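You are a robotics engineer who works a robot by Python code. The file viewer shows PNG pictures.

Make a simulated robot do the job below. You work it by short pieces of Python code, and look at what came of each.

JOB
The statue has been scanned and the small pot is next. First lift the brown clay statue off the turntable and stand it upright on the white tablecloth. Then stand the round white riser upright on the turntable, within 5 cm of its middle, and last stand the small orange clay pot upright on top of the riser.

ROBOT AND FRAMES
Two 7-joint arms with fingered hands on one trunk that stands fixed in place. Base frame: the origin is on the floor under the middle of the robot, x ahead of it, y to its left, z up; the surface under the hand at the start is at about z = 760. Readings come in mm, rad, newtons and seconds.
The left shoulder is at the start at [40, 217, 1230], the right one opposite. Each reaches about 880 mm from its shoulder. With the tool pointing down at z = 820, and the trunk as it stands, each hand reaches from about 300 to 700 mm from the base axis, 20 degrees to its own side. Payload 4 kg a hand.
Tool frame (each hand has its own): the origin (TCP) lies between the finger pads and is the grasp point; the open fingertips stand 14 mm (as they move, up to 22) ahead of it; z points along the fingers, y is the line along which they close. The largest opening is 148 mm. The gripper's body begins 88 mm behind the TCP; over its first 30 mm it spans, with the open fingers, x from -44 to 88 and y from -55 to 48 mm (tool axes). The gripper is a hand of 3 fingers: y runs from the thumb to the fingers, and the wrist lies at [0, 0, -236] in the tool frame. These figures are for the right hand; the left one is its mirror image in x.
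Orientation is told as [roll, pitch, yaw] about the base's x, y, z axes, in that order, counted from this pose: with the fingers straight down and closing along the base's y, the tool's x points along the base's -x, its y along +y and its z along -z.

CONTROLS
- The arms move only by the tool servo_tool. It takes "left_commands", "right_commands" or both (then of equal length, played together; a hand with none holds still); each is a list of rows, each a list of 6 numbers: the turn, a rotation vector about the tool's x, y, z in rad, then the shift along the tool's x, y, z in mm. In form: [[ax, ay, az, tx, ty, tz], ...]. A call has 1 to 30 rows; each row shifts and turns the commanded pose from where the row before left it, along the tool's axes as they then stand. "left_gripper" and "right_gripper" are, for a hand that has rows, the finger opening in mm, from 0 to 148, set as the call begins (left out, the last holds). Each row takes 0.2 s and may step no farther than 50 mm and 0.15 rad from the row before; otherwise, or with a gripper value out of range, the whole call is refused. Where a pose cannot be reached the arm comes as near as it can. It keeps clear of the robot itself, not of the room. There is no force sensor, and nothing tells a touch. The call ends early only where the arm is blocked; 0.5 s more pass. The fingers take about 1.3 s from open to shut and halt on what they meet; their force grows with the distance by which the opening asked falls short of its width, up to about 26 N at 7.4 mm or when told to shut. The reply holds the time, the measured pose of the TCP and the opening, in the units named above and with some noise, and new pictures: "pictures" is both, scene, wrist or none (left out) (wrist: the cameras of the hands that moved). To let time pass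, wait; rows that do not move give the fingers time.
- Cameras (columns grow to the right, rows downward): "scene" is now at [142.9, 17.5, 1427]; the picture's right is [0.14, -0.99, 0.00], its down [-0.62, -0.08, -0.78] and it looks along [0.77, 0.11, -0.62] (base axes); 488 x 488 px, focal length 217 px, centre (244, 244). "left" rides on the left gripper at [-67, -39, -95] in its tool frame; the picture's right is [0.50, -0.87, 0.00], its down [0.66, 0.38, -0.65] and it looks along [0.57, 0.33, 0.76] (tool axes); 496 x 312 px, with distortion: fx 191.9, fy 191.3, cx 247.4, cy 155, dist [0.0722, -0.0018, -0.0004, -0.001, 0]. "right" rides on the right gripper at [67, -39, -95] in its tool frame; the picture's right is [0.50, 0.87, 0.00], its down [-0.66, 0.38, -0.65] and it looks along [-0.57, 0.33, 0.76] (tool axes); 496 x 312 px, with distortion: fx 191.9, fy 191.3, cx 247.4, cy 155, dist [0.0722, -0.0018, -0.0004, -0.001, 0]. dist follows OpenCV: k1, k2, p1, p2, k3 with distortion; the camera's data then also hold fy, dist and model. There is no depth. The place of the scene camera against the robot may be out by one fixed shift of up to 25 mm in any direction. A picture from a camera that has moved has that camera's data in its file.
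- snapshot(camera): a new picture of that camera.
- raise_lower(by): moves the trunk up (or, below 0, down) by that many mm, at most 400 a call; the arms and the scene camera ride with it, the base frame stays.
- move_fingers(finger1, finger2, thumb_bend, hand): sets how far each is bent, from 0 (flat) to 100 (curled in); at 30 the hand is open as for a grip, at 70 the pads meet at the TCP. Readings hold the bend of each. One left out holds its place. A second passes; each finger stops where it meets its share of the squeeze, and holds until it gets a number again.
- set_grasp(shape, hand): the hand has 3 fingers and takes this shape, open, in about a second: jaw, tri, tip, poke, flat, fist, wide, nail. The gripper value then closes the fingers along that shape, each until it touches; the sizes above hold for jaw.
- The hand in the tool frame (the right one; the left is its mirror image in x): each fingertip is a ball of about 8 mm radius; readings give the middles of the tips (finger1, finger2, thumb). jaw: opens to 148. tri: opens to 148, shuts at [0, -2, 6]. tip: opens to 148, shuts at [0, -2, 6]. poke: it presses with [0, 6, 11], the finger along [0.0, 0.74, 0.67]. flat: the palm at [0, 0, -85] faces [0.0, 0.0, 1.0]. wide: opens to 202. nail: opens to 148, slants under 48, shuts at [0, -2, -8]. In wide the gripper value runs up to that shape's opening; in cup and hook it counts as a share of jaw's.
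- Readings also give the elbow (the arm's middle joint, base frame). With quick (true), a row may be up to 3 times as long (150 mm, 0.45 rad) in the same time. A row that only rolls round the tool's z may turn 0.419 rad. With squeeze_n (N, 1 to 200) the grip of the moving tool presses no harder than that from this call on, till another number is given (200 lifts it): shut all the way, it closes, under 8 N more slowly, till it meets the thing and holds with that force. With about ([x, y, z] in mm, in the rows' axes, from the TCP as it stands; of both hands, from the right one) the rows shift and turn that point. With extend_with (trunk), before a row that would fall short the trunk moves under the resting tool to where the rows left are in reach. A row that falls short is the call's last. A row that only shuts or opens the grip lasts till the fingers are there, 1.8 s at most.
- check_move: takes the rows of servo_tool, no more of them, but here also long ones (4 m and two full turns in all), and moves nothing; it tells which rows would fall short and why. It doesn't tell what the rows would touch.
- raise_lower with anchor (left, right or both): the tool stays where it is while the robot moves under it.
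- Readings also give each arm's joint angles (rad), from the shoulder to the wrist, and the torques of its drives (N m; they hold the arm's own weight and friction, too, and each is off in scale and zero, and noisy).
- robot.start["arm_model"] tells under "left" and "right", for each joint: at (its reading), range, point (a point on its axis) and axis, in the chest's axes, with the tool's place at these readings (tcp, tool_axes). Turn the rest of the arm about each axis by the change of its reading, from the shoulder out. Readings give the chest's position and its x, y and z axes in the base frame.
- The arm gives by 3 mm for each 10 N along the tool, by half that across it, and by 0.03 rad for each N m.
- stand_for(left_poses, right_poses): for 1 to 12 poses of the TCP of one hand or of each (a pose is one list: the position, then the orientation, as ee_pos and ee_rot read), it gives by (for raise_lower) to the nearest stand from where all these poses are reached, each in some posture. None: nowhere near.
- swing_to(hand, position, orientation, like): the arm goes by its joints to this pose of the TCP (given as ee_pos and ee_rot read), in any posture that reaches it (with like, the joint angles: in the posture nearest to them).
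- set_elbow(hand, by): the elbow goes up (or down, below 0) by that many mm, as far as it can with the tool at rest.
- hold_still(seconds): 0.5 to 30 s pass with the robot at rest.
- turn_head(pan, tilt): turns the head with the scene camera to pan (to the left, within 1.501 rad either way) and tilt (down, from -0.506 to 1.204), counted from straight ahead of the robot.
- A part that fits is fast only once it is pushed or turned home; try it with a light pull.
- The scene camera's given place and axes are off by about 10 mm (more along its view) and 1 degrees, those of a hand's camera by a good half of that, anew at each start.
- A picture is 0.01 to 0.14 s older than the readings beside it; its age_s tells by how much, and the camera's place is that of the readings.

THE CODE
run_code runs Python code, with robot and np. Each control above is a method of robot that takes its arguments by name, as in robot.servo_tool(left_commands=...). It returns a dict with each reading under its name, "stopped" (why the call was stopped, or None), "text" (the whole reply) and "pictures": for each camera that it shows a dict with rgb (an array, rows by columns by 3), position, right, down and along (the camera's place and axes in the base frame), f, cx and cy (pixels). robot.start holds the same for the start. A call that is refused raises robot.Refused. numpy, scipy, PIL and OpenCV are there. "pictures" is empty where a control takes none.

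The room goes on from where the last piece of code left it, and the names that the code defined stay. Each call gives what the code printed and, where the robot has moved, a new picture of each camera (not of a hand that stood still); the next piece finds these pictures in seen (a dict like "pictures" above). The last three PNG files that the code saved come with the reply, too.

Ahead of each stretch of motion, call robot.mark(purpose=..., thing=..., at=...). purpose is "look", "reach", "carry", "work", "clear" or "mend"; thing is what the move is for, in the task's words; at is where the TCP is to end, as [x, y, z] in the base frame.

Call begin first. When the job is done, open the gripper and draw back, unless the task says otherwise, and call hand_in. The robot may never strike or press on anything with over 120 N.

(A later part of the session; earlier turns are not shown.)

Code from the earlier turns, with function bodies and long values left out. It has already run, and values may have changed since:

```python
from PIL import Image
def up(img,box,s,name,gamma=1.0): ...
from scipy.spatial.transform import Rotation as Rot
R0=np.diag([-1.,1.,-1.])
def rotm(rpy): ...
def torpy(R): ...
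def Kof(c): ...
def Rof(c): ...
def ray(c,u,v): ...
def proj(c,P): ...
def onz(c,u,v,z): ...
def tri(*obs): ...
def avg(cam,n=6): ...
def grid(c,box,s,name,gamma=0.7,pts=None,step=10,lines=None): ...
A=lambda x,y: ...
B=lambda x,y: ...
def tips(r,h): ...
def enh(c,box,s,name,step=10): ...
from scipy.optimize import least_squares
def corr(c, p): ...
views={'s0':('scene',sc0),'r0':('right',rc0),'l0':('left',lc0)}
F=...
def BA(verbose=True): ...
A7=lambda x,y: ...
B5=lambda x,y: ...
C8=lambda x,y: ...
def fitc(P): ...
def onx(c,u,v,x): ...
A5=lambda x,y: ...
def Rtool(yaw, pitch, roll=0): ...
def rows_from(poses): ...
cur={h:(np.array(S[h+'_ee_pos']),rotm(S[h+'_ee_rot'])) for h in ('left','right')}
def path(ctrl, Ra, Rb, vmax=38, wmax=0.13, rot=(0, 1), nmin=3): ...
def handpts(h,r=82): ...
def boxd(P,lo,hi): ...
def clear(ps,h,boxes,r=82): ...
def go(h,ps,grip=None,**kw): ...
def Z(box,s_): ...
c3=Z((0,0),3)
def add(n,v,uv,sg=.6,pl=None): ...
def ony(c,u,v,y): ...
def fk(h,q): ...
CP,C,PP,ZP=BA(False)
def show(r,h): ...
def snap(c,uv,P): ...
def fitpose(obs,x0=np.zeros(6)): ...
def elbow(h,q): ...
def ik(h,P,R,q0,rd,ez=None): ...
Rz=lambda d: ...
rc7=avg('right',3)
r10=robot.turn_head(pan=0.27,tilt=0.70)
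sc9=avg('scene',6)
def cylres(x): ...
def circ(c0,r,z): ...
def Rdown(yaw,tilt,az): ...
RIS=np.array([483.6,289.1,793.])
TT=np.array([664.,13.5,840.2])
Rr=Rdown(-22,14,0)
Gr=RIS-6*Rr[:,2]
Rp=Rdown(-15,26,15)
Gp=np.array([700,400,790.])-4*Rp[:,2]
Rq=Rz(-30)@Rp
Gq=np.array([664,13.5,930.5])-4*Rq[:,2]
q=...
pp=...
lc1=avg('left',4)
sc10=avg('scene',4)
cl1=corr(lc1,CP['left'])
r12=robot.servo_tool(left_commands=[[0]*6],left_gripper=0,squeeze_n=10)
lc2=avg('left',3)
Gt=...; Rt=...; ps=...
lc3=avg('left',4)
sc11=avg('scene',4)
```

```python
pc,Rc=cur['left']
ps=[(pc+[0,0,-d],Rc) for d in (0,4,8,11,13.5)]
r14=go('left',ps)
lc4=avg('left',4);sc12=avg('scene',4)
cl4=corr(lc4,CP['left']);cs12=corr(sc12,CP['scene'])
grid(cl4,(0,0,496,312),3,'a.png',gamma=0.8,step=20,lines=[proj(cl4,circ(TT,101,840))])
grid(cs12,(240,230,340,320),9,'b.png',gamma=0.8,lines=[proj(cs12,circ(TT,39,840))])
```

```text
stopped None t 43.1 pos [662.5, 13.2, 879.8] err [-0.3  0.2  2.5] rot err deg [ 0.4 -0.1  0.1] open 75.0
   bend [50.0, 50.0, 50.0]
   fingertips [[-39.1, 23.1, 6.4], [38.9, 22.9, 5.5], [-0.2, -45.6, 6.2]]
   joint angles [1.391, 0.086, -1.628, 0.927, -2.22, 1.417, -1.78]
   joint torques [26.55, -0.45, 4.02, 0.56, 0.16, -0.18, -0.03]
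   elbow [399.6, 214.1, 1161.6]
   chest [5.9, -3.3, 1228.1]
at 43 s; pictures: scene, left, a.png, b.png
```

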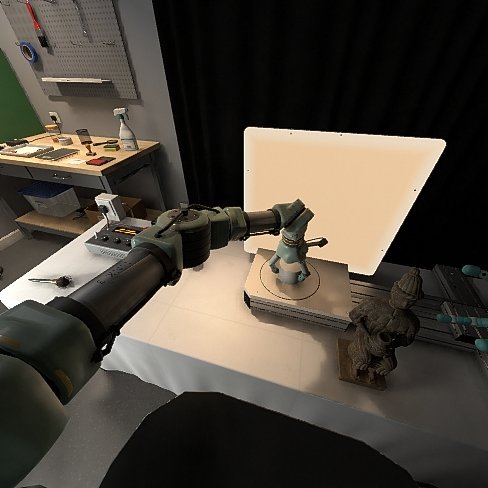

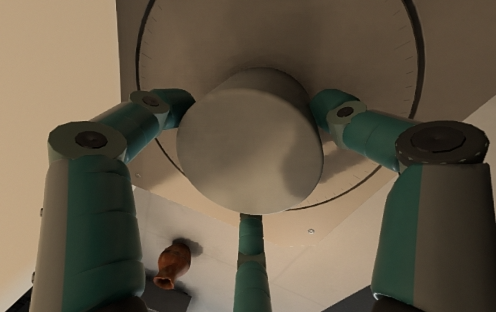

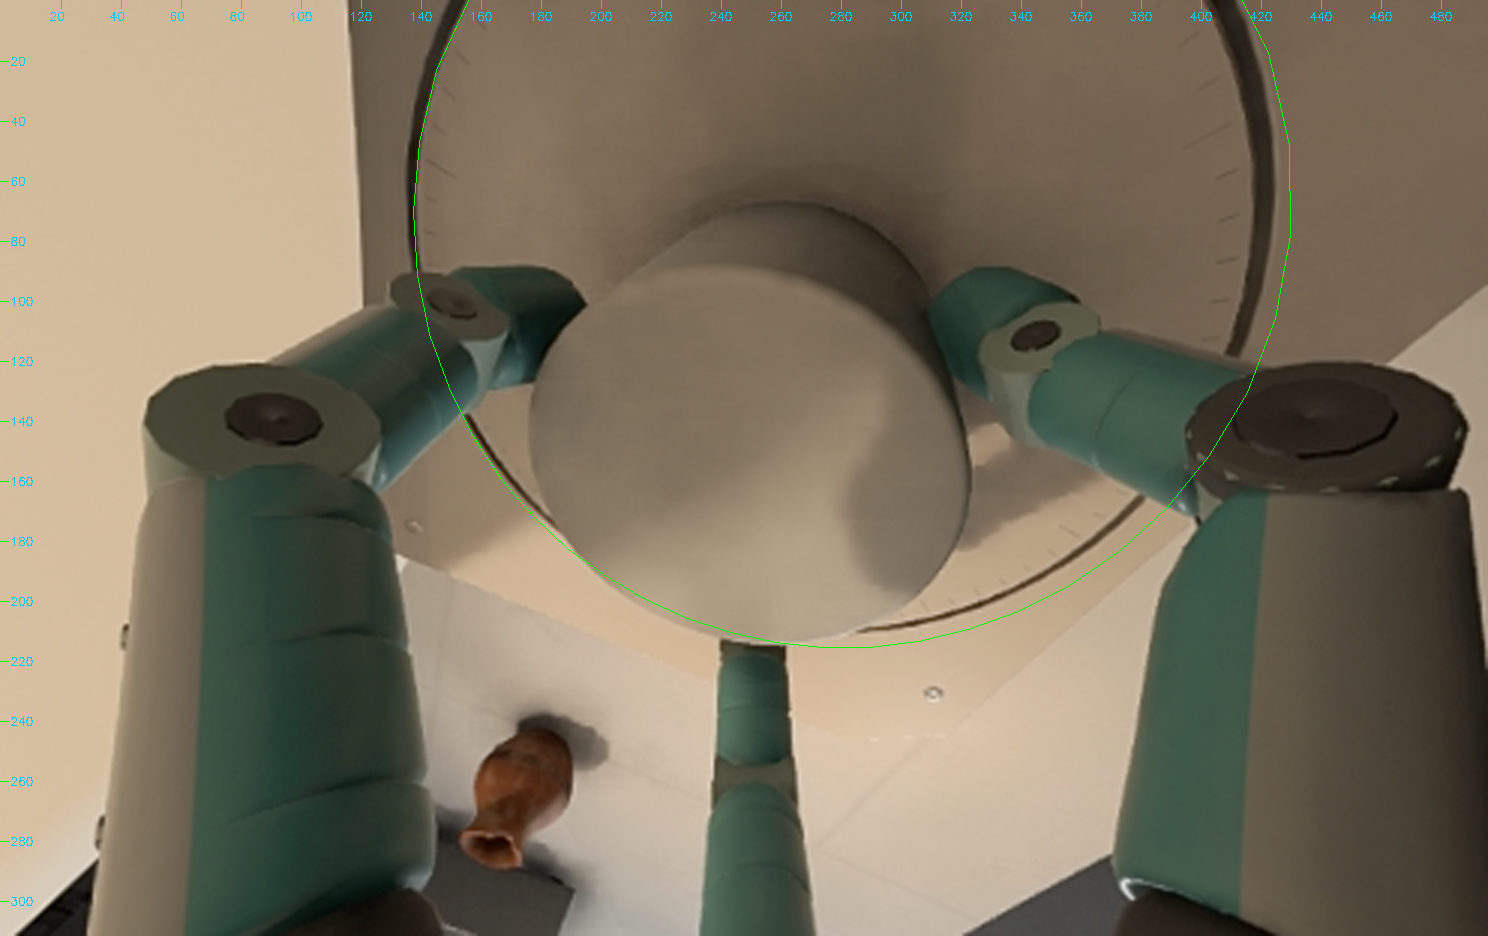

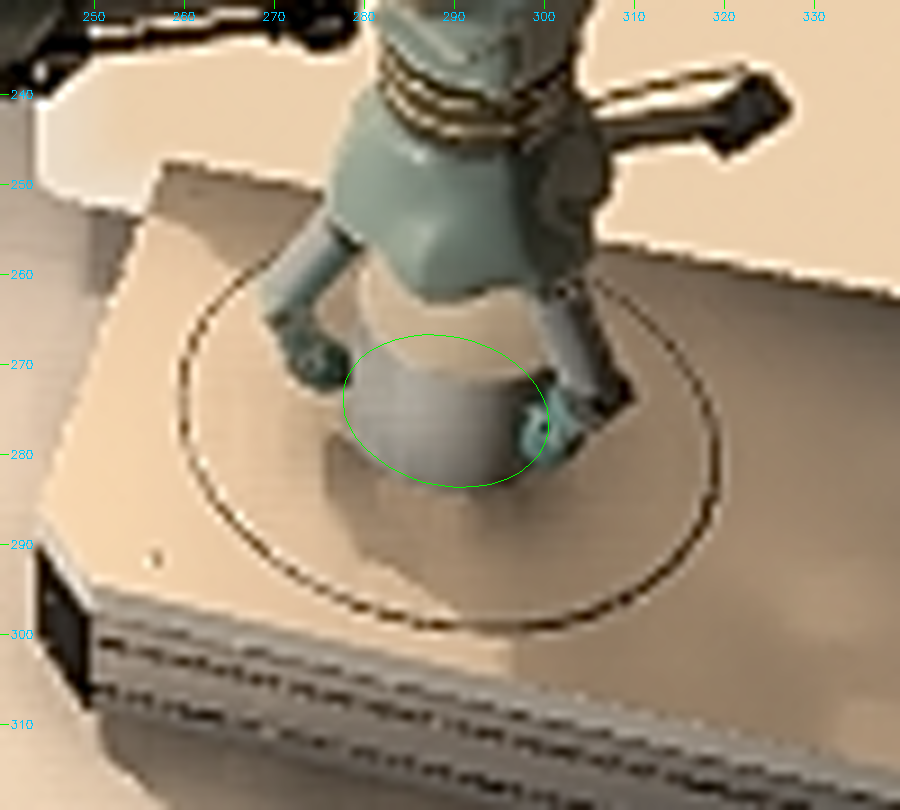

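```python
views['l3']=('left',lc3);views['l4']=('left',lc4);views['r7']=('right',rc7);views['s9']=('scene',sc9)
c2=Z((0,0),2);g6=Z((140,200),6);h12=Z((240,25),12)
add('hFL','l4',c3(933,694),.5);add('hFL','l3',c2(619,446),.5);add('hBL','l4',c3(414,525),.6,'plate');add('hBL','l3',c2(289,340),.7)
add('pBL','l4',c3(405,560),1.5);add('pFL','l4',c3(958,735),1.5);add('pot','l4',c3(492,848),.7);add('pot','l3',c2(334,553),.7)
add('pot','r7',h12(385,318),.7);add('pot','s9',g6(317,301),.5);add('hFL','s9',g6(702,552),.5);add('hFR','s9',g6(1245,676),.5);add('pBL','s9',g6(710,287),.6);add('pBR','s9',g6(1246,386),.6)
add('pBR','r7',c2(660,348),.8);add('pFR','r7',c2(461,296),.8)
CP,C,PP,ZP=BA(False)
print({k:(np.degrees(v[:3]).round(2).tolist(),v[3:].round(1).tolist()) for k,v in CP.items()},ZP,PP['pot'],PP['hFL'])
def rev(cx,cy,prof,z0=760): return [circ((cx,cy),r,z0+z) for z,r in prof]
prof=[(0,15),(10,25),(20,30),(30,31),(40,27),(50,16),(58,14),(68,18)]
ims=[]
for v in ('l4','r7','r0','s9'):
    c=C[v];u,w=proj(c,[PP['pot'][0],PP['pot'][1],795])[0];hw=32 if v=='l4' else 16
    b=(int(u)-hw,int(w)-hw,int(u)+hw,int(w)+hw)
    for lines in (None,[proj(c,k) for k in rev(*PP['pot'][:2],prof)]):
        grid(c,b,int(192/hw),'t.tmp.png',gamma=.7,lines=lines,step=500);ims.append(np.array(Image.open('t.tmp.png')))
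import os;os.remove('t.tmp.png')
Image.fromarray(np.vstack([np.hstack(ims[0::2]),np.hstack(ims[1::2])])).save('a.png')
```

```text
{'scene': ([-0.41, 0.55, 0.71], [7.0, 18.9, 9.8]), 'right': ([0.66, -0.14, 0.33], [0.0, 2.6, 7.2]), 'left': ([-0.08, -0.07, 0.22], [-3.8, 0.4, 2.9])} [755.4 838.6 857.5] [701.4 403.9 825.2] [565.4 105.5 838.6]
at 43 s; pictures: a.png
```

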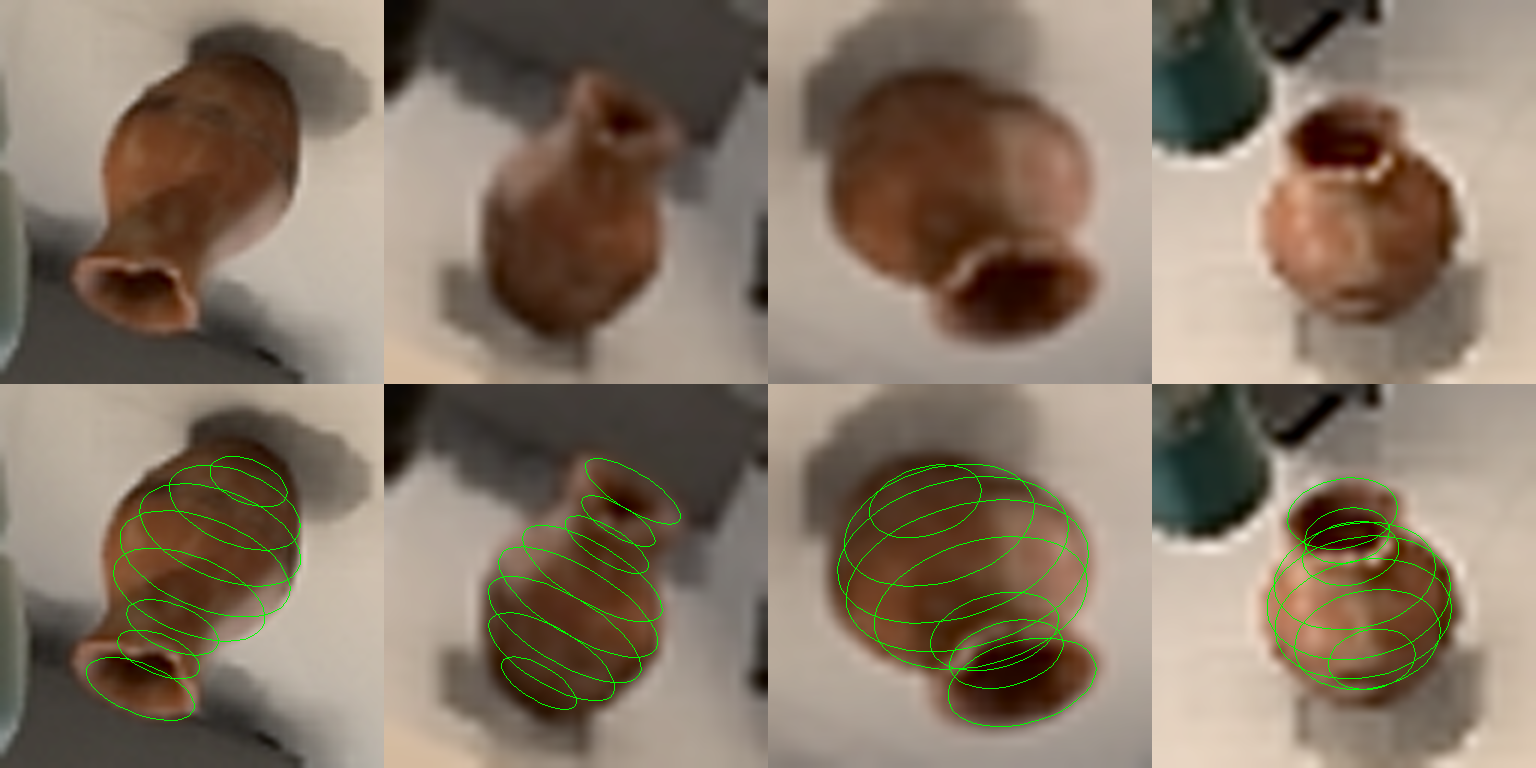

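```python
POT=np.array([701.5,403,788.])
Rp=Rdown(-15,24,15.5);Gp=POT-5*Rp[:,2];PREp=Gp-75*Rp[:,2]
print(Gp,PREp,np.linalg.norm(Gp-236*Rp[:,2]-[40,215,1228]))
pc,Rc=cur['left']
ps=path([pc,pc+[-3,0,80],pc+[-15,5,115],pc+[-35,130,90],PREp+[-35,-30,80],PREp],Rc,Rp,vmax=38,rot=(.2,.95))
def cyld(P,c,r,z1): return np.hypot(np.maximum(0,np.linalg.norm(P[:,:2]-c[:2],axis=1)-r),np.maximum(0,P[:,2]-z1))
Hh=handpts('left',60);Hh=Hh[[i for i in range(24) if i%8>=5]]
dr=[int((cyld(p+Hh[:,:3]@R.T,TT,40,900)-11).min()) for p,R in ps];print(dr)
cl=clear(ps,'left',{'panel':([785,-300,780],[830,230,1320]),'pot':([668,370,755],[735,436,828]),'plate':([546,-186,750],[780,152,840])},r=60);print(cl)
t=robot.check_move(left_commands=rows_from(ps+[(Gp,Rp)]))['text'];print(t)
if t.startswith('every row') and min(dr)>=8 and min(cl['panel'])>25:
    robot.mark(purpose="clear",thing="round white riser",at=[float(v) for v in pc+[0,0,70]])
    r15=robot.servo_tool(left_commands=[[0]*6],left_gripper=106)
    show(r15,'left')
    if r15['left_opening']>98:
        robot.mark(purpose="reach",thing="small orange clay pot",at=[float(v) for v in Gp])
        r16=go('left',ps)
        lc5=avg('left',5);sc13=avg('scene',4)
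        cl5=corr(lc5,CP['left']);cs13=corr(sc13,CP['scene'])
        grid(cl5,(0,0,496,312),3,'a.png',gamma=0.8,step=20,lines=[proj(cl5,k) for k in rev(*POT[:2],prof,757)])
        grid(cs13,(240,230,340,320),9,'b.png',gamma=0.8,lines=[proj(cs13,circ(TT,39,839)),proj(cs13,circ(TT,39,898))])
```

```text
[699.5 402.5 792.6] [670.1 394.3 861.1] 629.3206044614109
[4, 10, 14, 32, 42, 46, 55, 73, 98, 126, 157, 188, 219, 247, 263, 269]
{'panel': [47, 48, 50, 55, 61, 65, 68, 70, 71, 72, 86, 100, 102, 108, 112, 112], 'pot': [287, 289, 293, 289, 268, 241, 212, 183, 156, 130, 107, 88, 74, 56, 39, 29], 'plate': [12, 25, 50, 82, 96, 99, 98, 92, 85, 82, 89, 106, 127, 150, 163, 168]}
every row is in reach
left fingertips at the last pose, as now bent (base frame): [[741.0, 415.0, 808.0], [672.0, 436.0, 781.0], [692.0, 360.0, 780.0]]
at 43 s; pictures: scene
```

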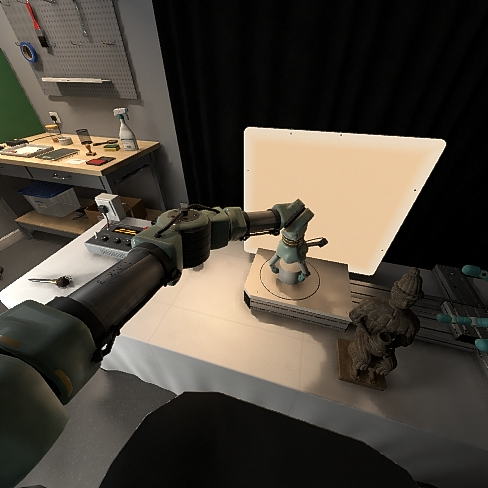

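```python
robot.mark(purpose="clear",thing="round white riser",at=[float(v) for v in pc+[0,0,70]])
r15=robot.servo_tool(left_commands=[[0]*6],left_gripper=110)
show(r15,'left')
assert r15['left_opening']>100
robot.mark(purpose="reach",thing="small orange clay pot",at=[float(v) for v in Gp])
r16=go('left',ps)
lc5=avg('left',5);sc13=avg('scene',4)
cl5=corr(lc5,CP['left']);cs13=corr(sc13,CP['scene'])
grid(cl5,(0,0,496,312),3,'a.png',gamma=0.8,step=20,lines=[proj(cl5,k) for k in rev(*POT[:2],prof,757)])
grid(cs13,(240,230,340,320),9,'b.png',gamma=0.8,lines=[proj(cs13,circ(TT,39,839)),proj(cs13,circ(TT,39,898))])
grid(cl5,(190,30,330,170),7,'c.png',gamma=0.7)
```

```text
stopped None t 44.7 pos [662.7, 14.2, 879.0] rot [0.097, -0.225, -0.708] open 107.0
   bend [40.0, 41.0, 41.0]
   fingertips [[-53.8, 32.3, 5.7], [54.5, 30.7, 6.0], [-0.1, -63.3, 5.9]]
   joint angles [1.389, 0.087, -1.627, 0.927, -2.22, 1.415, -1.78]
   joint torques [27.82, -0.02, 4.5, 0.67, 0.04, -0.14, -0.01]
   tips [[724.2   4.6 888.5]
 [643.1  72.  863.9]
 [624.2 -35.  867.3]]
stopped None t 48.6 pos [670.5, 396.5, 865.6] err [0.4 2.2 4.5] rot err deg [-0.2 -0.2 -0.1] open 107.0
   bend [40.0, 41.0, 41.0]
   fingertips [[-53.8, 32.3, 5.7], [54.5, 30.7, 6.0], [-0.1, -63.3, 5.9]]
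   joint angles [1.297, 0.77, -1.553, 1.157, -2.309, 1.185, -1.641]
   joint torques [23.15, 2.11, 5.23, 0.37, -0.08, -0.23, 0.01]
   elbow [312.6, 449.2, 1154.1]
   chest [4.3, 0.3, 1227.6]
at 49 s; pictures: scene, left, a.png, b.png, c.png
```

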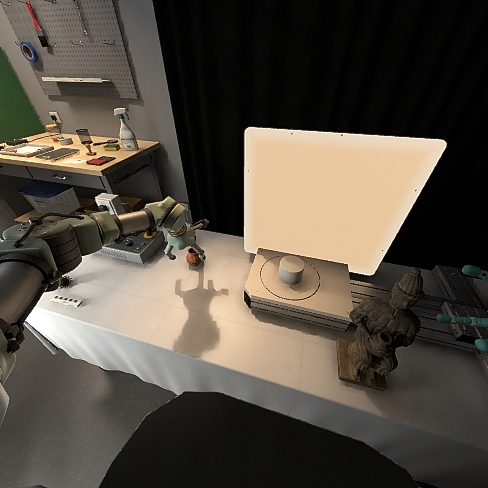

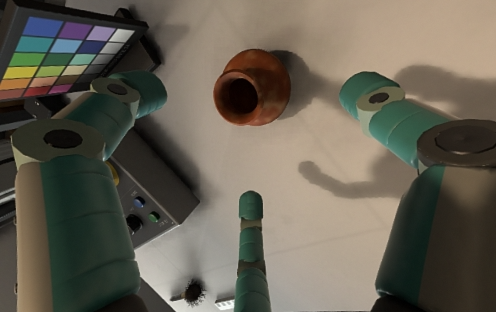

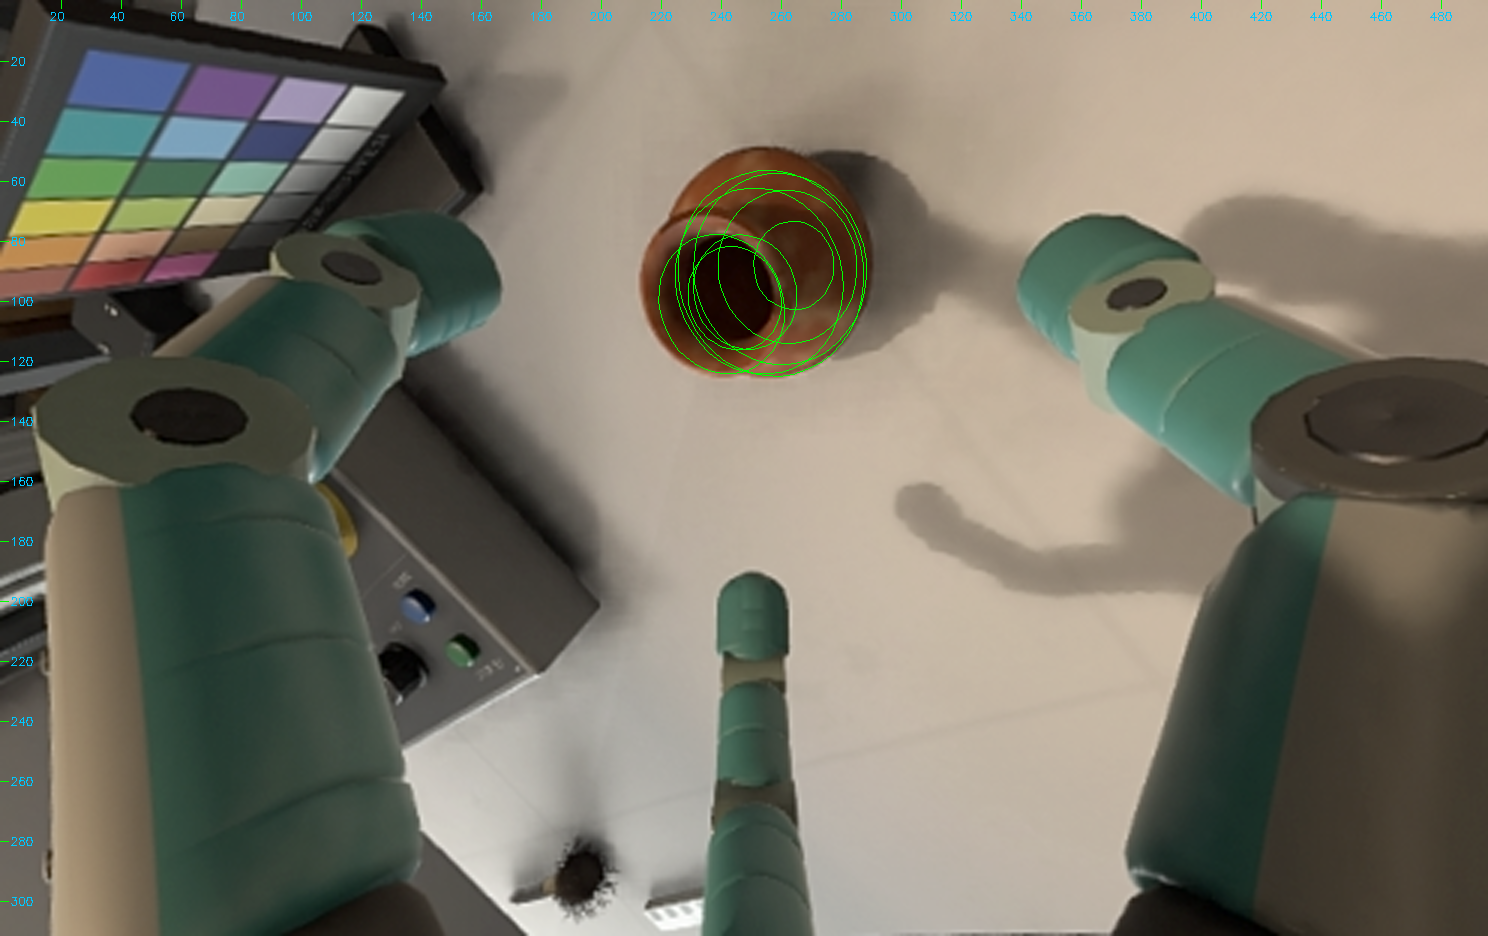

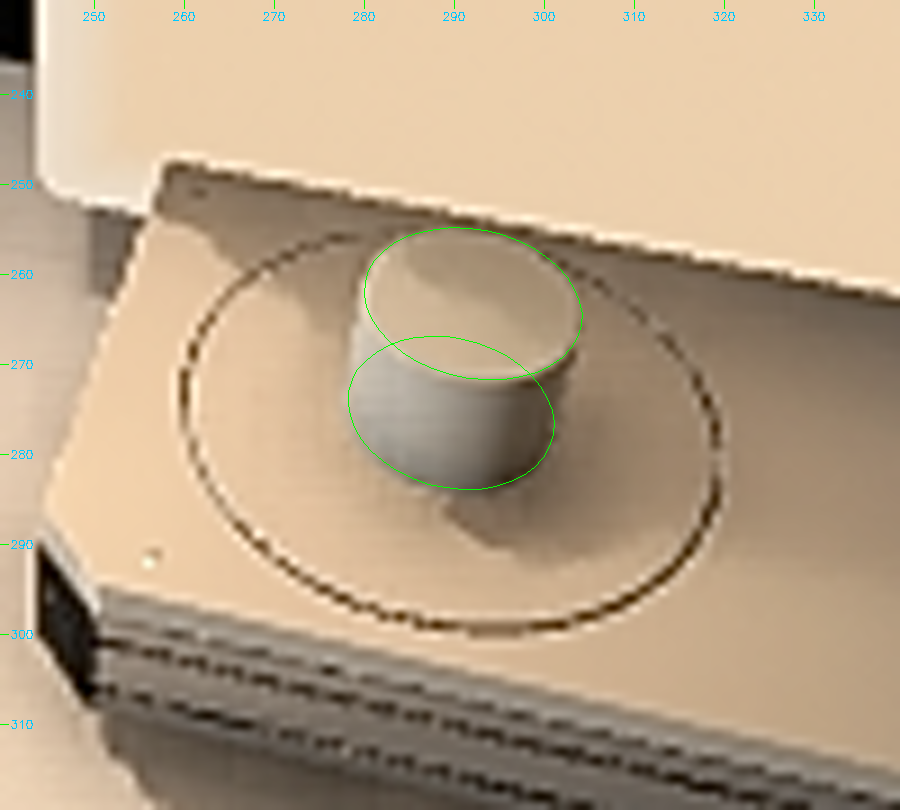

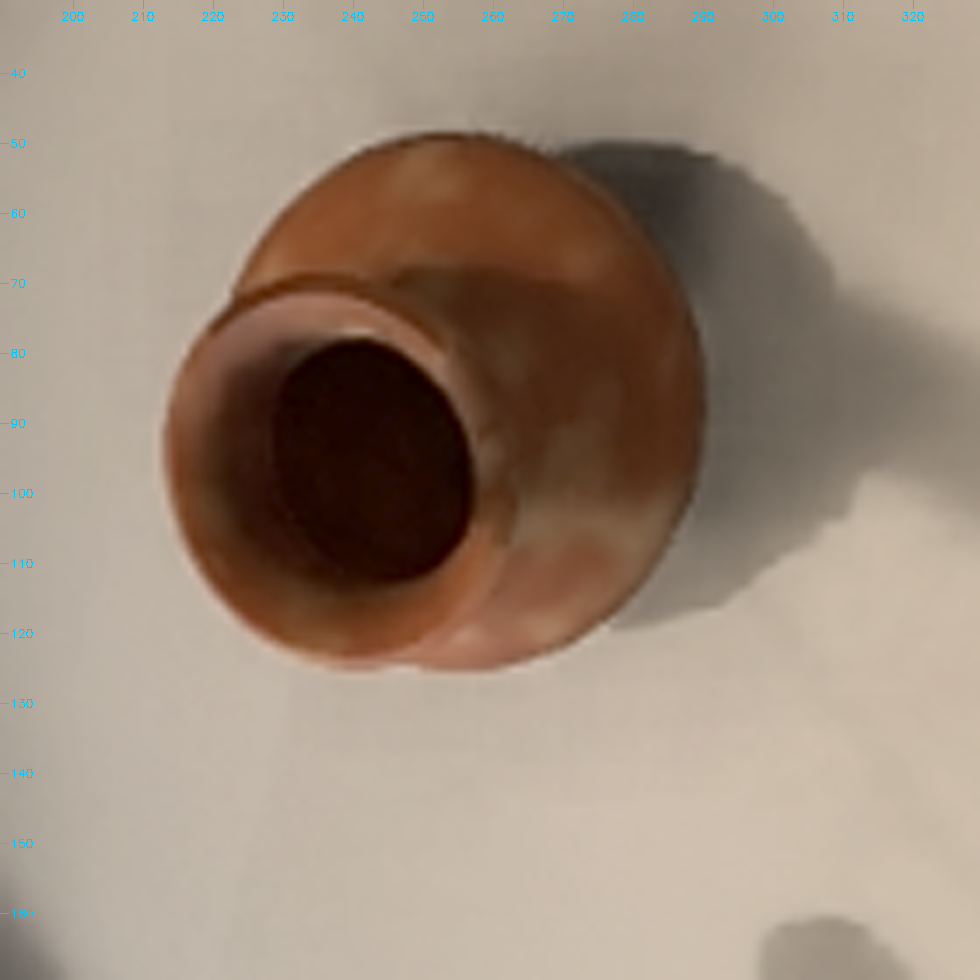

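```python
k7=Z((190,30),7)
views['l5']=('left',lc5)
add('pot','l5',k7(335,472),1.0);add('box','l5',c3(600,604),.6);add('box','r7',c2(486,69),2)
del F['box'][1]['r7']
CP,C,PP,ZP=BA(False);print(ZP,PP['pot'],PP['box'],CP['left'][3:],np.degrees(CP['left'][:3]))
c=C['l5']
belly=[(238,288),(290,200),(370,146),(450,131),(540,148),(620,205),(685,300),(706,400),(690,510),(630,600),(550,652),(470,670)]
rim=[(165,440),(190,360),(250,292),(320,273),(400,292),(455,350),(515,510),(480,610),(400,662),(340,670),(250,632),(185,540)]
for z in (785,790,795): print('belly',z,fitc([onz(c,*k7(*p),z) for p in belly]))
for z in (822,826,830): print('rim',z,fitc([onz(c,*k7(*p),z) for p in rim]))
print('chart foot',onz(c,*c3(483,187),758),onz(c,*c3(365,27),758),'chart corner',[onz(c,*c3(443,72),z) for z in (775,790)])
print(c['position'])
```

```text
[756.3 838.9 857.5] [702.3 403.  825.2] [632.5 612.1 756.4] [-2.4  2.2  4.5] [-0.3  0.2  0.1]
belly 785 (array([703. , 403.4]), np.float64(34.529852885240565))
belly 790 (array([702.5, 401.5]), np.float64(33.57975156025323))
belly 795 (array([702. , 399.6]), np.float64(32.62965023525342))
rim 822 (array([703. , 404.7]), np.float64(21.740720166080916))
rim 826 (array([702.5, 402.8]), np.float64(21.139802035011158))
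rim 830 (array([701.9, 400.8]), np.float64(20.538883903943468))
chart foot [804.8 484.4 758. ] [867.1 478.1 758. ] chart corner [array([823.9, 453.8, 775. ]), array([813. , 444.5, 790. ])]
[683.7 335.  966.7]
at 49 s; pictures: none, as the robot has not moved
```

```python
POT=np.array([702.6,402.8,787.5]);Gp=POT-5*Rp[:,2]
cur['left']=(np.array(r16['left_ee_pos']),cur['left'][1])
pc,Rc=cur['left']
ps=path([pc,Gp-35*Rp[:,2]+[3,1,0],Gp],Rc,Rp,vmax=22)
t=robot.check_move(left_commands=rows_from(ps))['text'];print(t)
assert t.startswith('every row')
robot.mark(purpose="reach",thing="small orange clay pot",at=[float(v) for v in Gp])
r17=go('left',ps);print(tips(r17,'left'))
lc6=avg('left',4);sc14=avg('scene',4)
cl6=corr(lc6,CP['left'])
grid(cl6,(0,0,496,312),3,'a.png',gamma=0.8,step=20,lines=[proj(cl6,circ(POT,34,787)),proj(cl6,circ(POT,21,826))])
grid(sc14,(150,205,240,295),9,'b.png',gamma=0.8)
```

```text
every row is in reach
left fingertips at the last pose, as now bent (base frame): [[757.0, 417.0, 811.0], [661.0, 446.0, 772.0], [689.0, 341.0, 772.0]]
stopped None t 50.7 pos [699.3, 400.6, 789.0] err [-1.3 -1.7 -3.1] rot err deg [-0.1 -0.1 -0.1] open 107.0
   bend [40.0, 41.0, 41.0]
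   fingertips [[-53.8, 32.3, 5.7], [54.5, 30.7, 6.0], [-0.1, -63.3, 5.9]]
   joint angles [1.171, 0.565, -1.494, 0.714, -2.175, 0.988, -1.827]
   joint torques [25.26, 2.35, 3.38, 0.77, -0.01, -0.22, 0.04]
   elbow [340.4, 385.0, 1102.3]
   chest [4.5, 0.1, 1227.6]
[[756.7 416.9 809.3]
 [659.7 445.8 770.6]
 [687.9 340.8 770.7]]
at 51 s; pictures: scene, left, a.png, b.png
```

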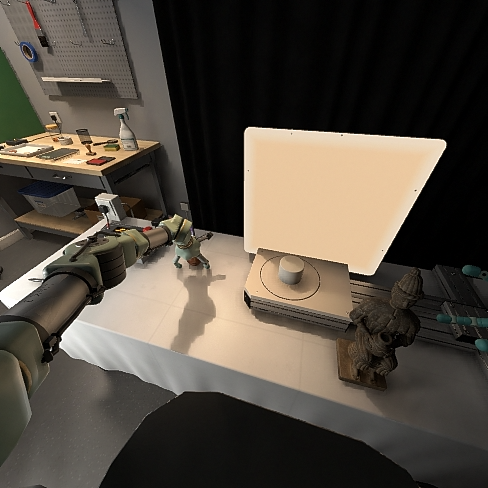

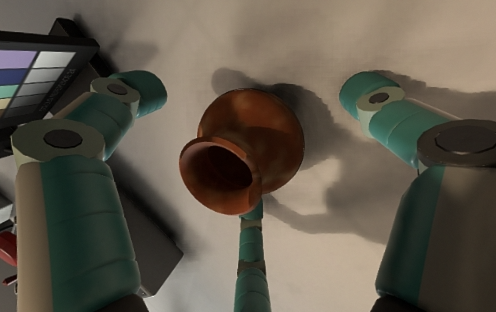

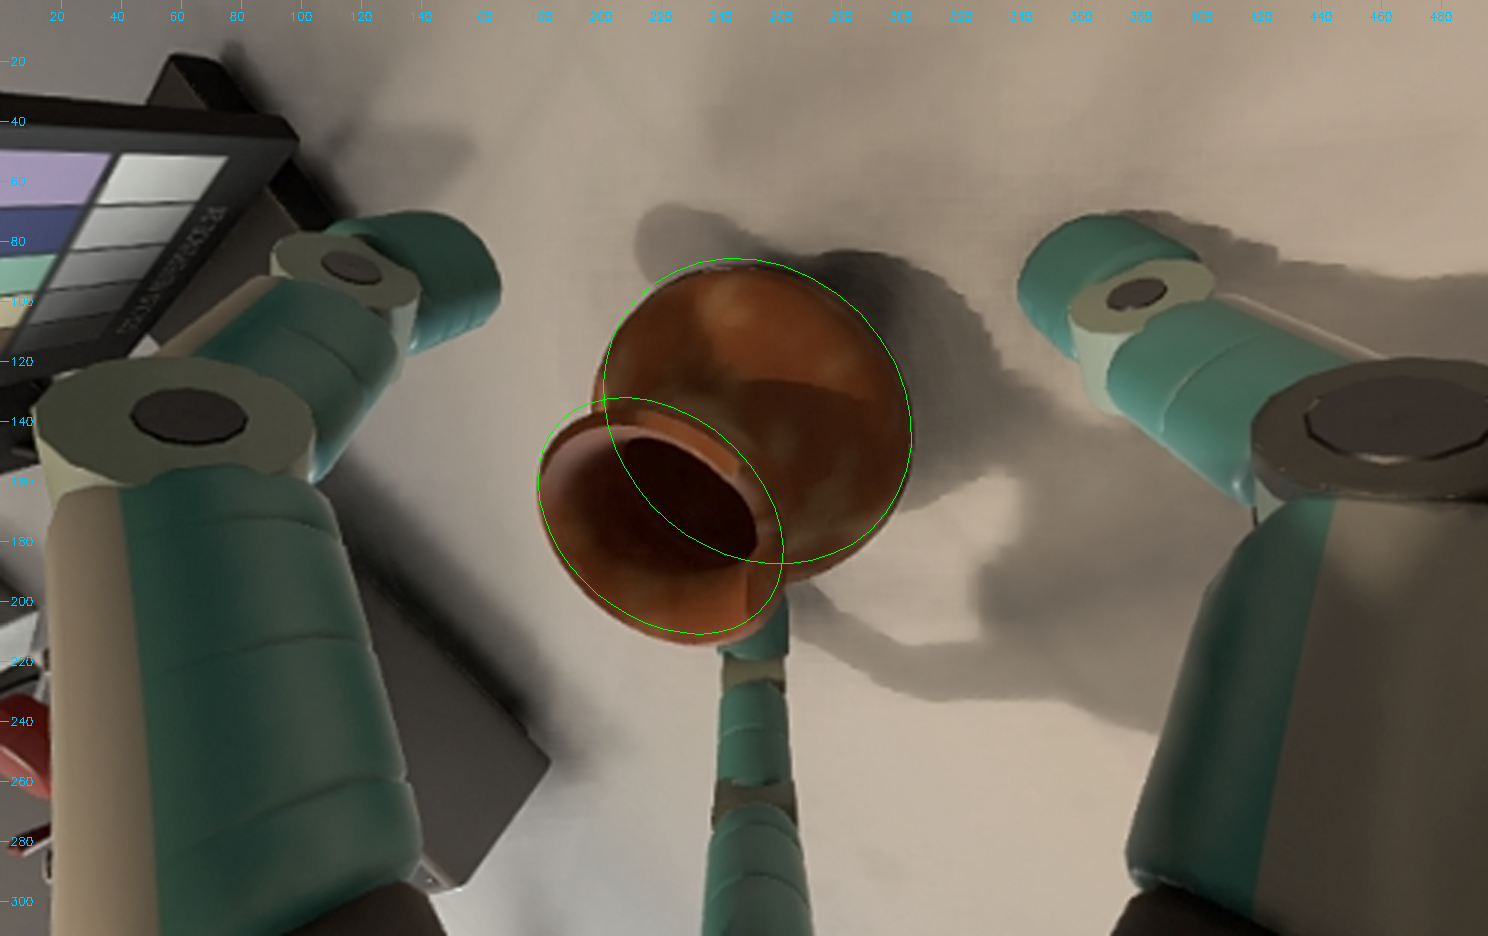

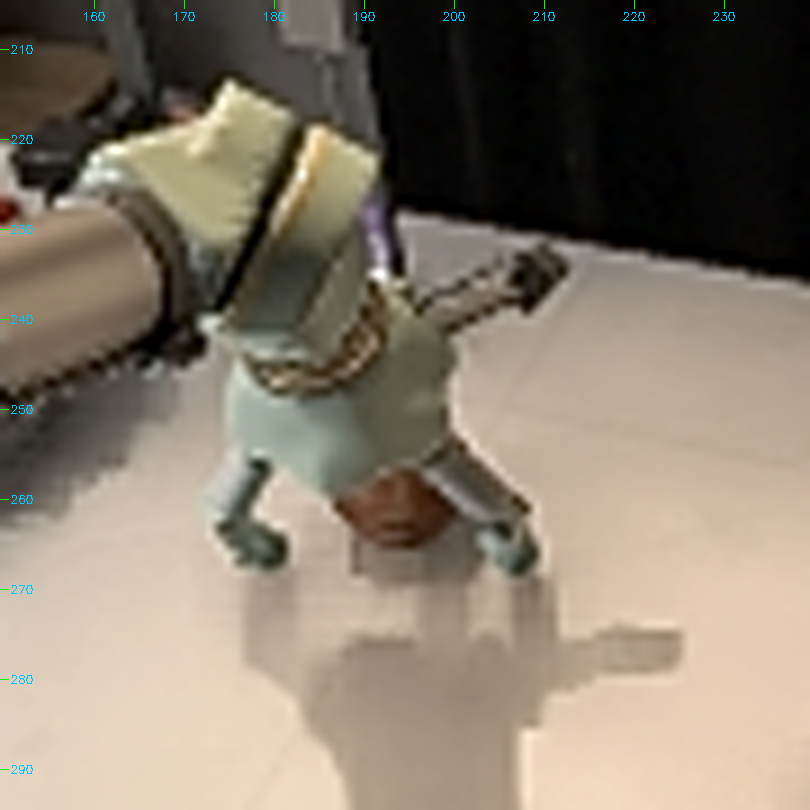

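```python
r18=robot.servo_tool(left_commands=[[0]*6],left_gripper=0,squeeze_n=7)
show(r18,'left')
lc7=avg('left',4)
cl7=corr(lc7,CP['left'])
grid(cl7,(100,40,400,260),4,'a.png',gamma=0.7,step=20,lines=[proj(cl7,circ(POT,34,787)),proj(cl7,circ(POT,21,826))])
```

```text
stopped None t 53.5 pos [699.2, 400.7, 788.7] rot [0.22, -0.36, -0.304] open 58.7
   bend [53.0, 56.0, 54.0]
   fingertips [[-34.0, 19.3, 6.1], [30.1, 17.5, 6.3], [-0.1, -36.5, 6.2]]
   joint angles [1.171, 0.565, -1.494, 0.712, -2.175, 0.988, -1.827]
   joint torques [25.75, 2.52, 3.59, 0.76, 0.01, -0.3, 0.01]
   tips [[736.2 410.2 799. ]
 [678.6 426.5 775.9]
 [693.7 366.5 775.6]]
at 54 s; pictures: scene, left, a.png
```

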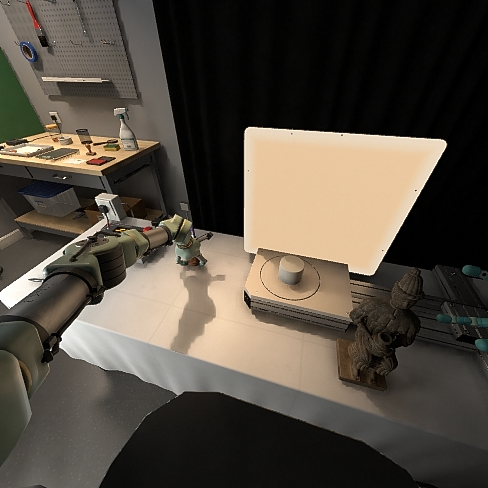

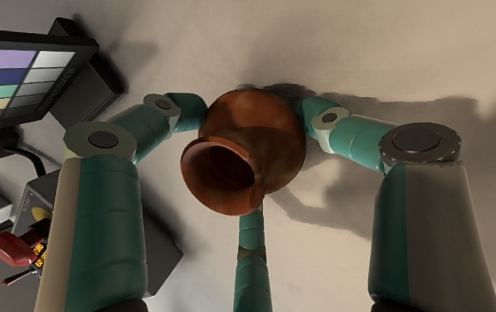

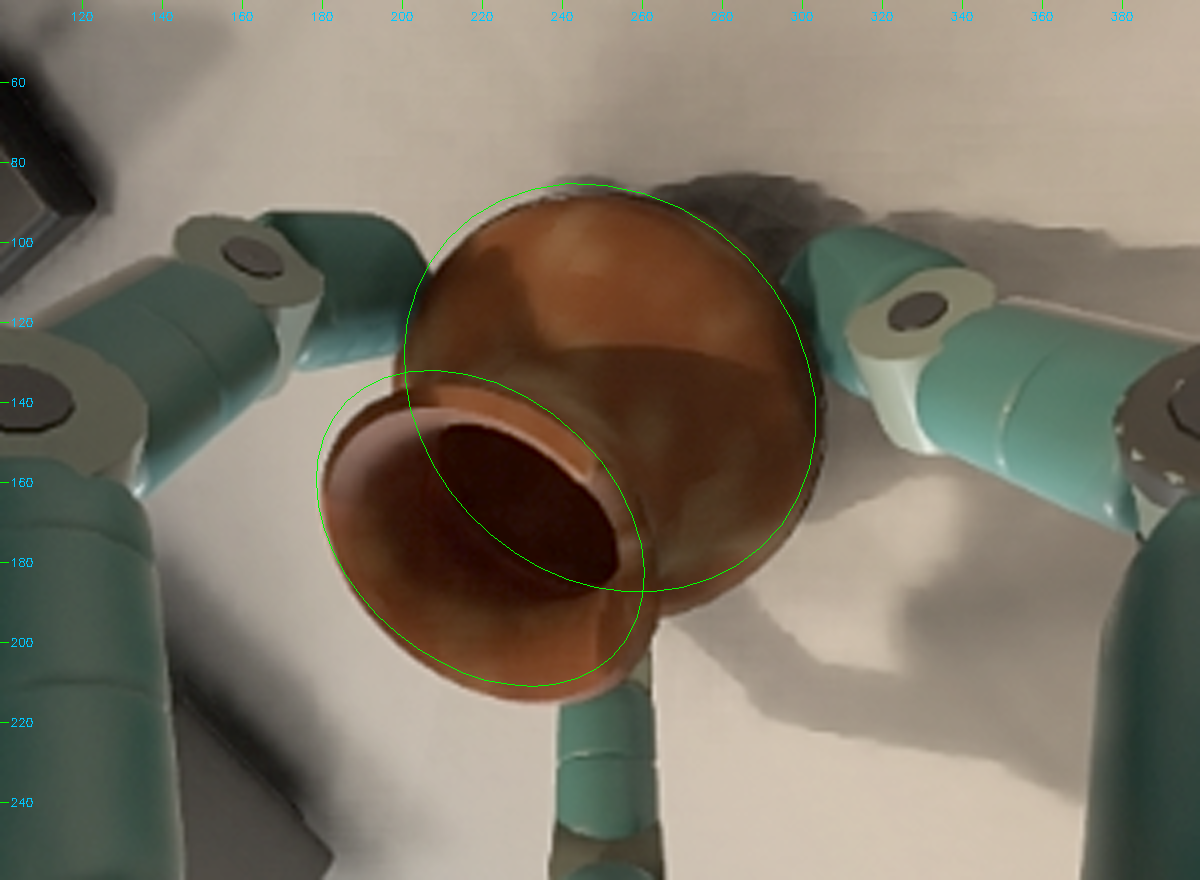

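```python
RC=fitc(tips(r14,'left'))[0];print('riser',RC)
cur['left']=(np.array(r18['left_ee_pos']),cur['left'][1])
pc,Rc=cur['left'];ZT=758.
rel=np.array([702.3,402.8,ZT])-pc
Rq=Rz(-26)@Rc;Gq=np.r_[RC,ZT+140]-Rz(-26)@rel;HV=Gq+[0,0,12];print(Gq)
ps=path([pc,pc+[-8,0,110],pc+[-45,-70,190],HV+[-20,110,70],HV+[0,0,50],HV],Rc,Rq,vmax=32,rot=(.12,.88))
foot=[p+R@Rc.T@rel for p,R in ps]
dr=[int(cyld(circ(f,45,f[2]),RC,40,ZT+140).min()) for f in foot];dp=[int(boxd(circ(f,45,f[2]),[546,-186,750],[780,152,840]).min()) for f in foot]
cl=clear(ps,'left',{'panel':([785,-300,780],[830,230,1320])},r=45);print(dr,dp,cl)
t=robot.check_move(left_commands=rows_from(ps))['text'];print(t)
assert t.startswith('every row') and min(dr)>=11 and min(dp)>25 and min(cl['panel'])>25
robot.mark(purpose="carry",thing="small orange clay pot",at=[float(v) for v in Gq])
r19=go('left',ps)
lc8=avg('left',4);sc15=avg('scene',5)
cl8=corr(lc8,CP['left']);cs15=corr(sc15,CP['scene'])
grid(cl8,(100,40,400,260),4,'a.png',gamma=0.7,step=20,lines=[proj(cl8,circ(RC,39,ZT+140))])
grid(cs15,(245,210,335,300),10,'b.png',gamma=0.8)
```

```text
riser [663.2  12.6]
[659.5  12.  928.7]
[307, 306, 304, 295, 279, 259, 234, 208, 181, 153, 126, 101, 78, 60, 54, 49, 38, 23, 12] [205, 205, 203, 194, 179, 162, 144, 128, 114, 105, 103, 107, 111, 113, 112, 107, 96, 80, 70] {'panel': [98, 98, 97, 94, 89, 84, 81, 84, 77, 68, 68, 70, 72, 73, 72, 71, 69, 68, 67]}
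every row is in reach
left fingertips at the last pose, as now bent (base frame): [[697.0, 4.0, 953.0], [652.0, 44.0, 930.0], [640.0, -17.0, 929.0]]
stopped None t 57.8 pos [660.2, 12.4, 942.3] err [0.7 0.4 1.6] rot err deg [0.1 0.1 0.1] open 58.7
   bend [53.0, 56.0, 54.0]
   fingertips [[-33.7, 19.8, 5.7], [30.4, 17.6, 5.6], [-0.1, -36.5, 6.2]]
   joint angles [1.48, 0.199, -1.644, 1.269, -2.389, 1.428, -1.534]
   joint torques [27.3, -0.14, 6.07, 0.36, -0.12, -0.35, 0.03]
   elbow [402.7, 257.5, 1196.0]
   chest [5.0, -2.0, 1229.1]
at 58 s; pictures: scene, left, a.png, b.png
```

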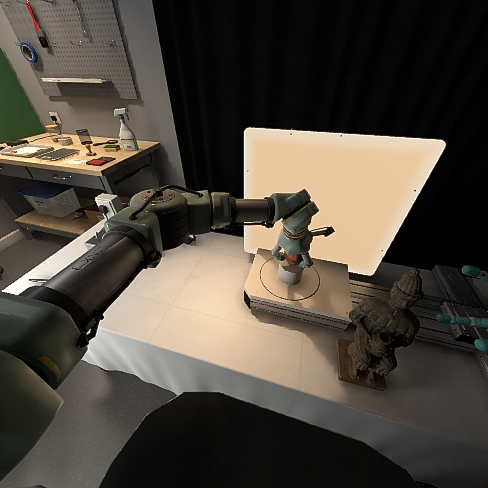

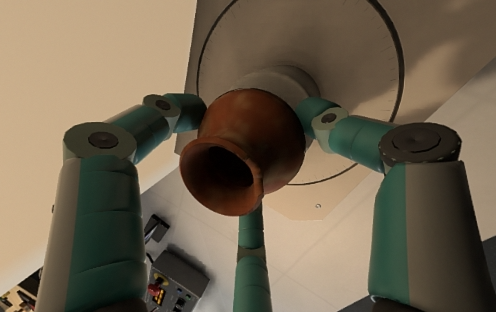

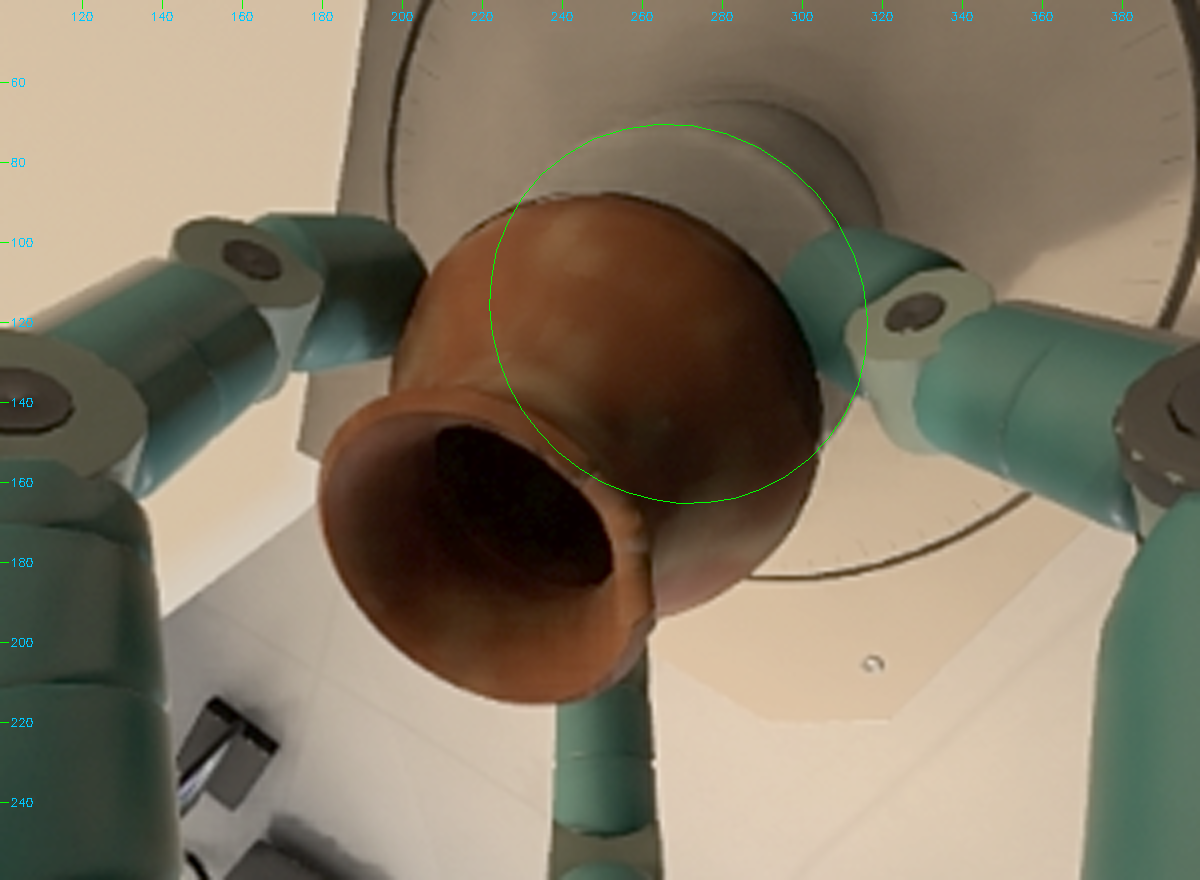

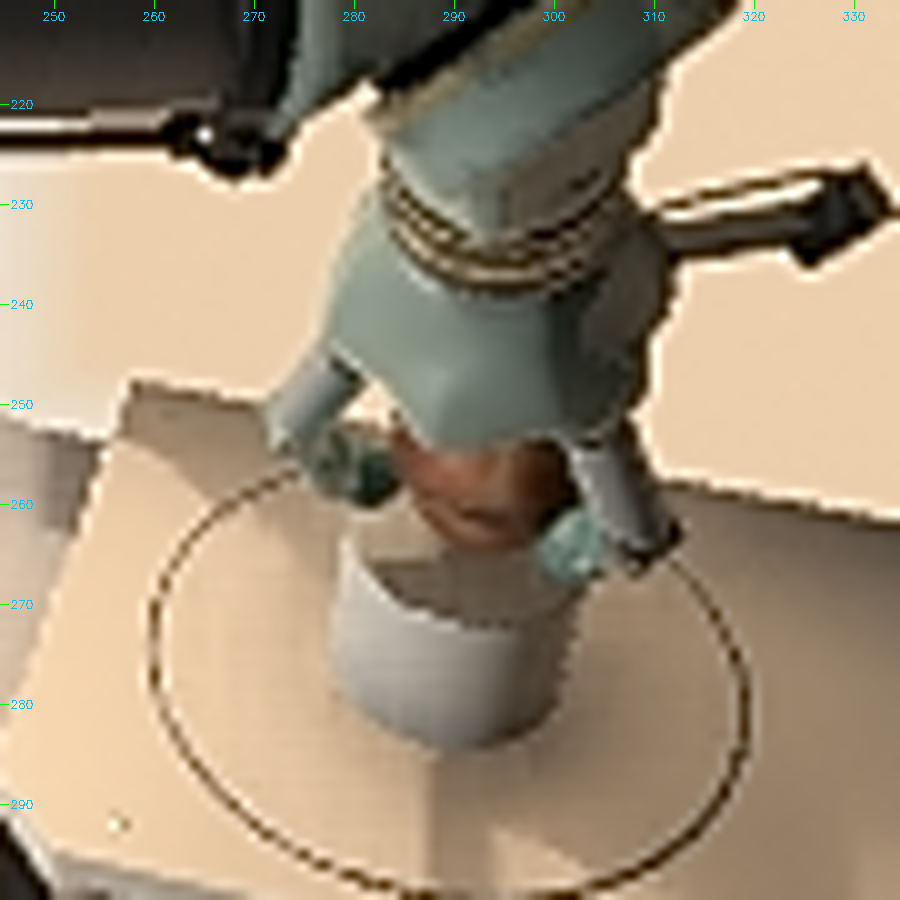

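```python
cl1=corr(lc1,CP['left'])
tops=[(cl1,[c3(*p) for p in [(532,425),(545,370),(590,312),(640,280),(720,262),(800,270),(880,310),(940,372),(970,460),(955,540),(900,610),(830,638),(770,643),(680,625),(600,575),(550,500)]])]
bots=[(cl1,[c3(*p) for p in [(740,207),(790,201),(850,210),(900,245)]])]
hs=[]
for rr in (38.5,40):
    o=least_squares(lambda x:cylres([x[0],x[1],rr,x[2],x[3]]),[484,290,816,758]);print(rr,o.x,o.x[2]-o.x[3],o.fun.std());hs.append(o.x[2]-o.x[3])
h=float(np.clip(np.mean(hs+[58.8]),57,61))
D=r19['left_ee_pos'][2]-(r18['left_ee_pos'][2]+80.3+h)+1.5;print('h',h,'down',D)
pc,Rc=cur['left']
ps=[(pc+[0,0,-D*w],Rc) for w in (0,.3,.6,.8,.92,1)]
r20=go('left',ps)
lc9=avg('left',4);sc16=avg('scene',5)
cl9=corr(lc9,CP['left']);cs16=corr(sc16,CP['scene'])
grid(cl9,(100,40,400,260),4,'a.png',gamma=0.7,step=20,lines=[proj(cl9,circ(RC,39,ZT+140))])
grid(cs16,(245,210,335,300),10,'b.png',gamma=0.8)
```

```text
38.5 [482.9 288.  820.6 756.7] 63.981404902427926 0.3371489966264821
40 [482.  290.1 817.4 751. ] 66.47418690880556 0.35028467181734557
h 61.0 down 13.799999999999955
stopped None t 59.8 pos [659.4, 11.6, 929.3] err [-0.1 -0.4  2.4] rot err deg [-0.  -0.1 -0.2] open 58.7
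   bend [53.0, 56.0, 54.0]
   fingertips [[-33.7, 19.8, 5.7], [30.4, 17.6, 5.6], [-0.1, -36.5, 6.2]]
   joint angles [1.456, 0.197, -1.648, 1.258, -2.398, 1.401, -1.527]
   joint torques [24.57, 1.03, 4.86, -0.07, -0.02, 0.01, -0.06]
   elbow [401.2, 259.6, 1184.0]
   chest [4.5, -2.3, 1229.1]
at 60 s; pictures: scene, left, a.png, b.png
```

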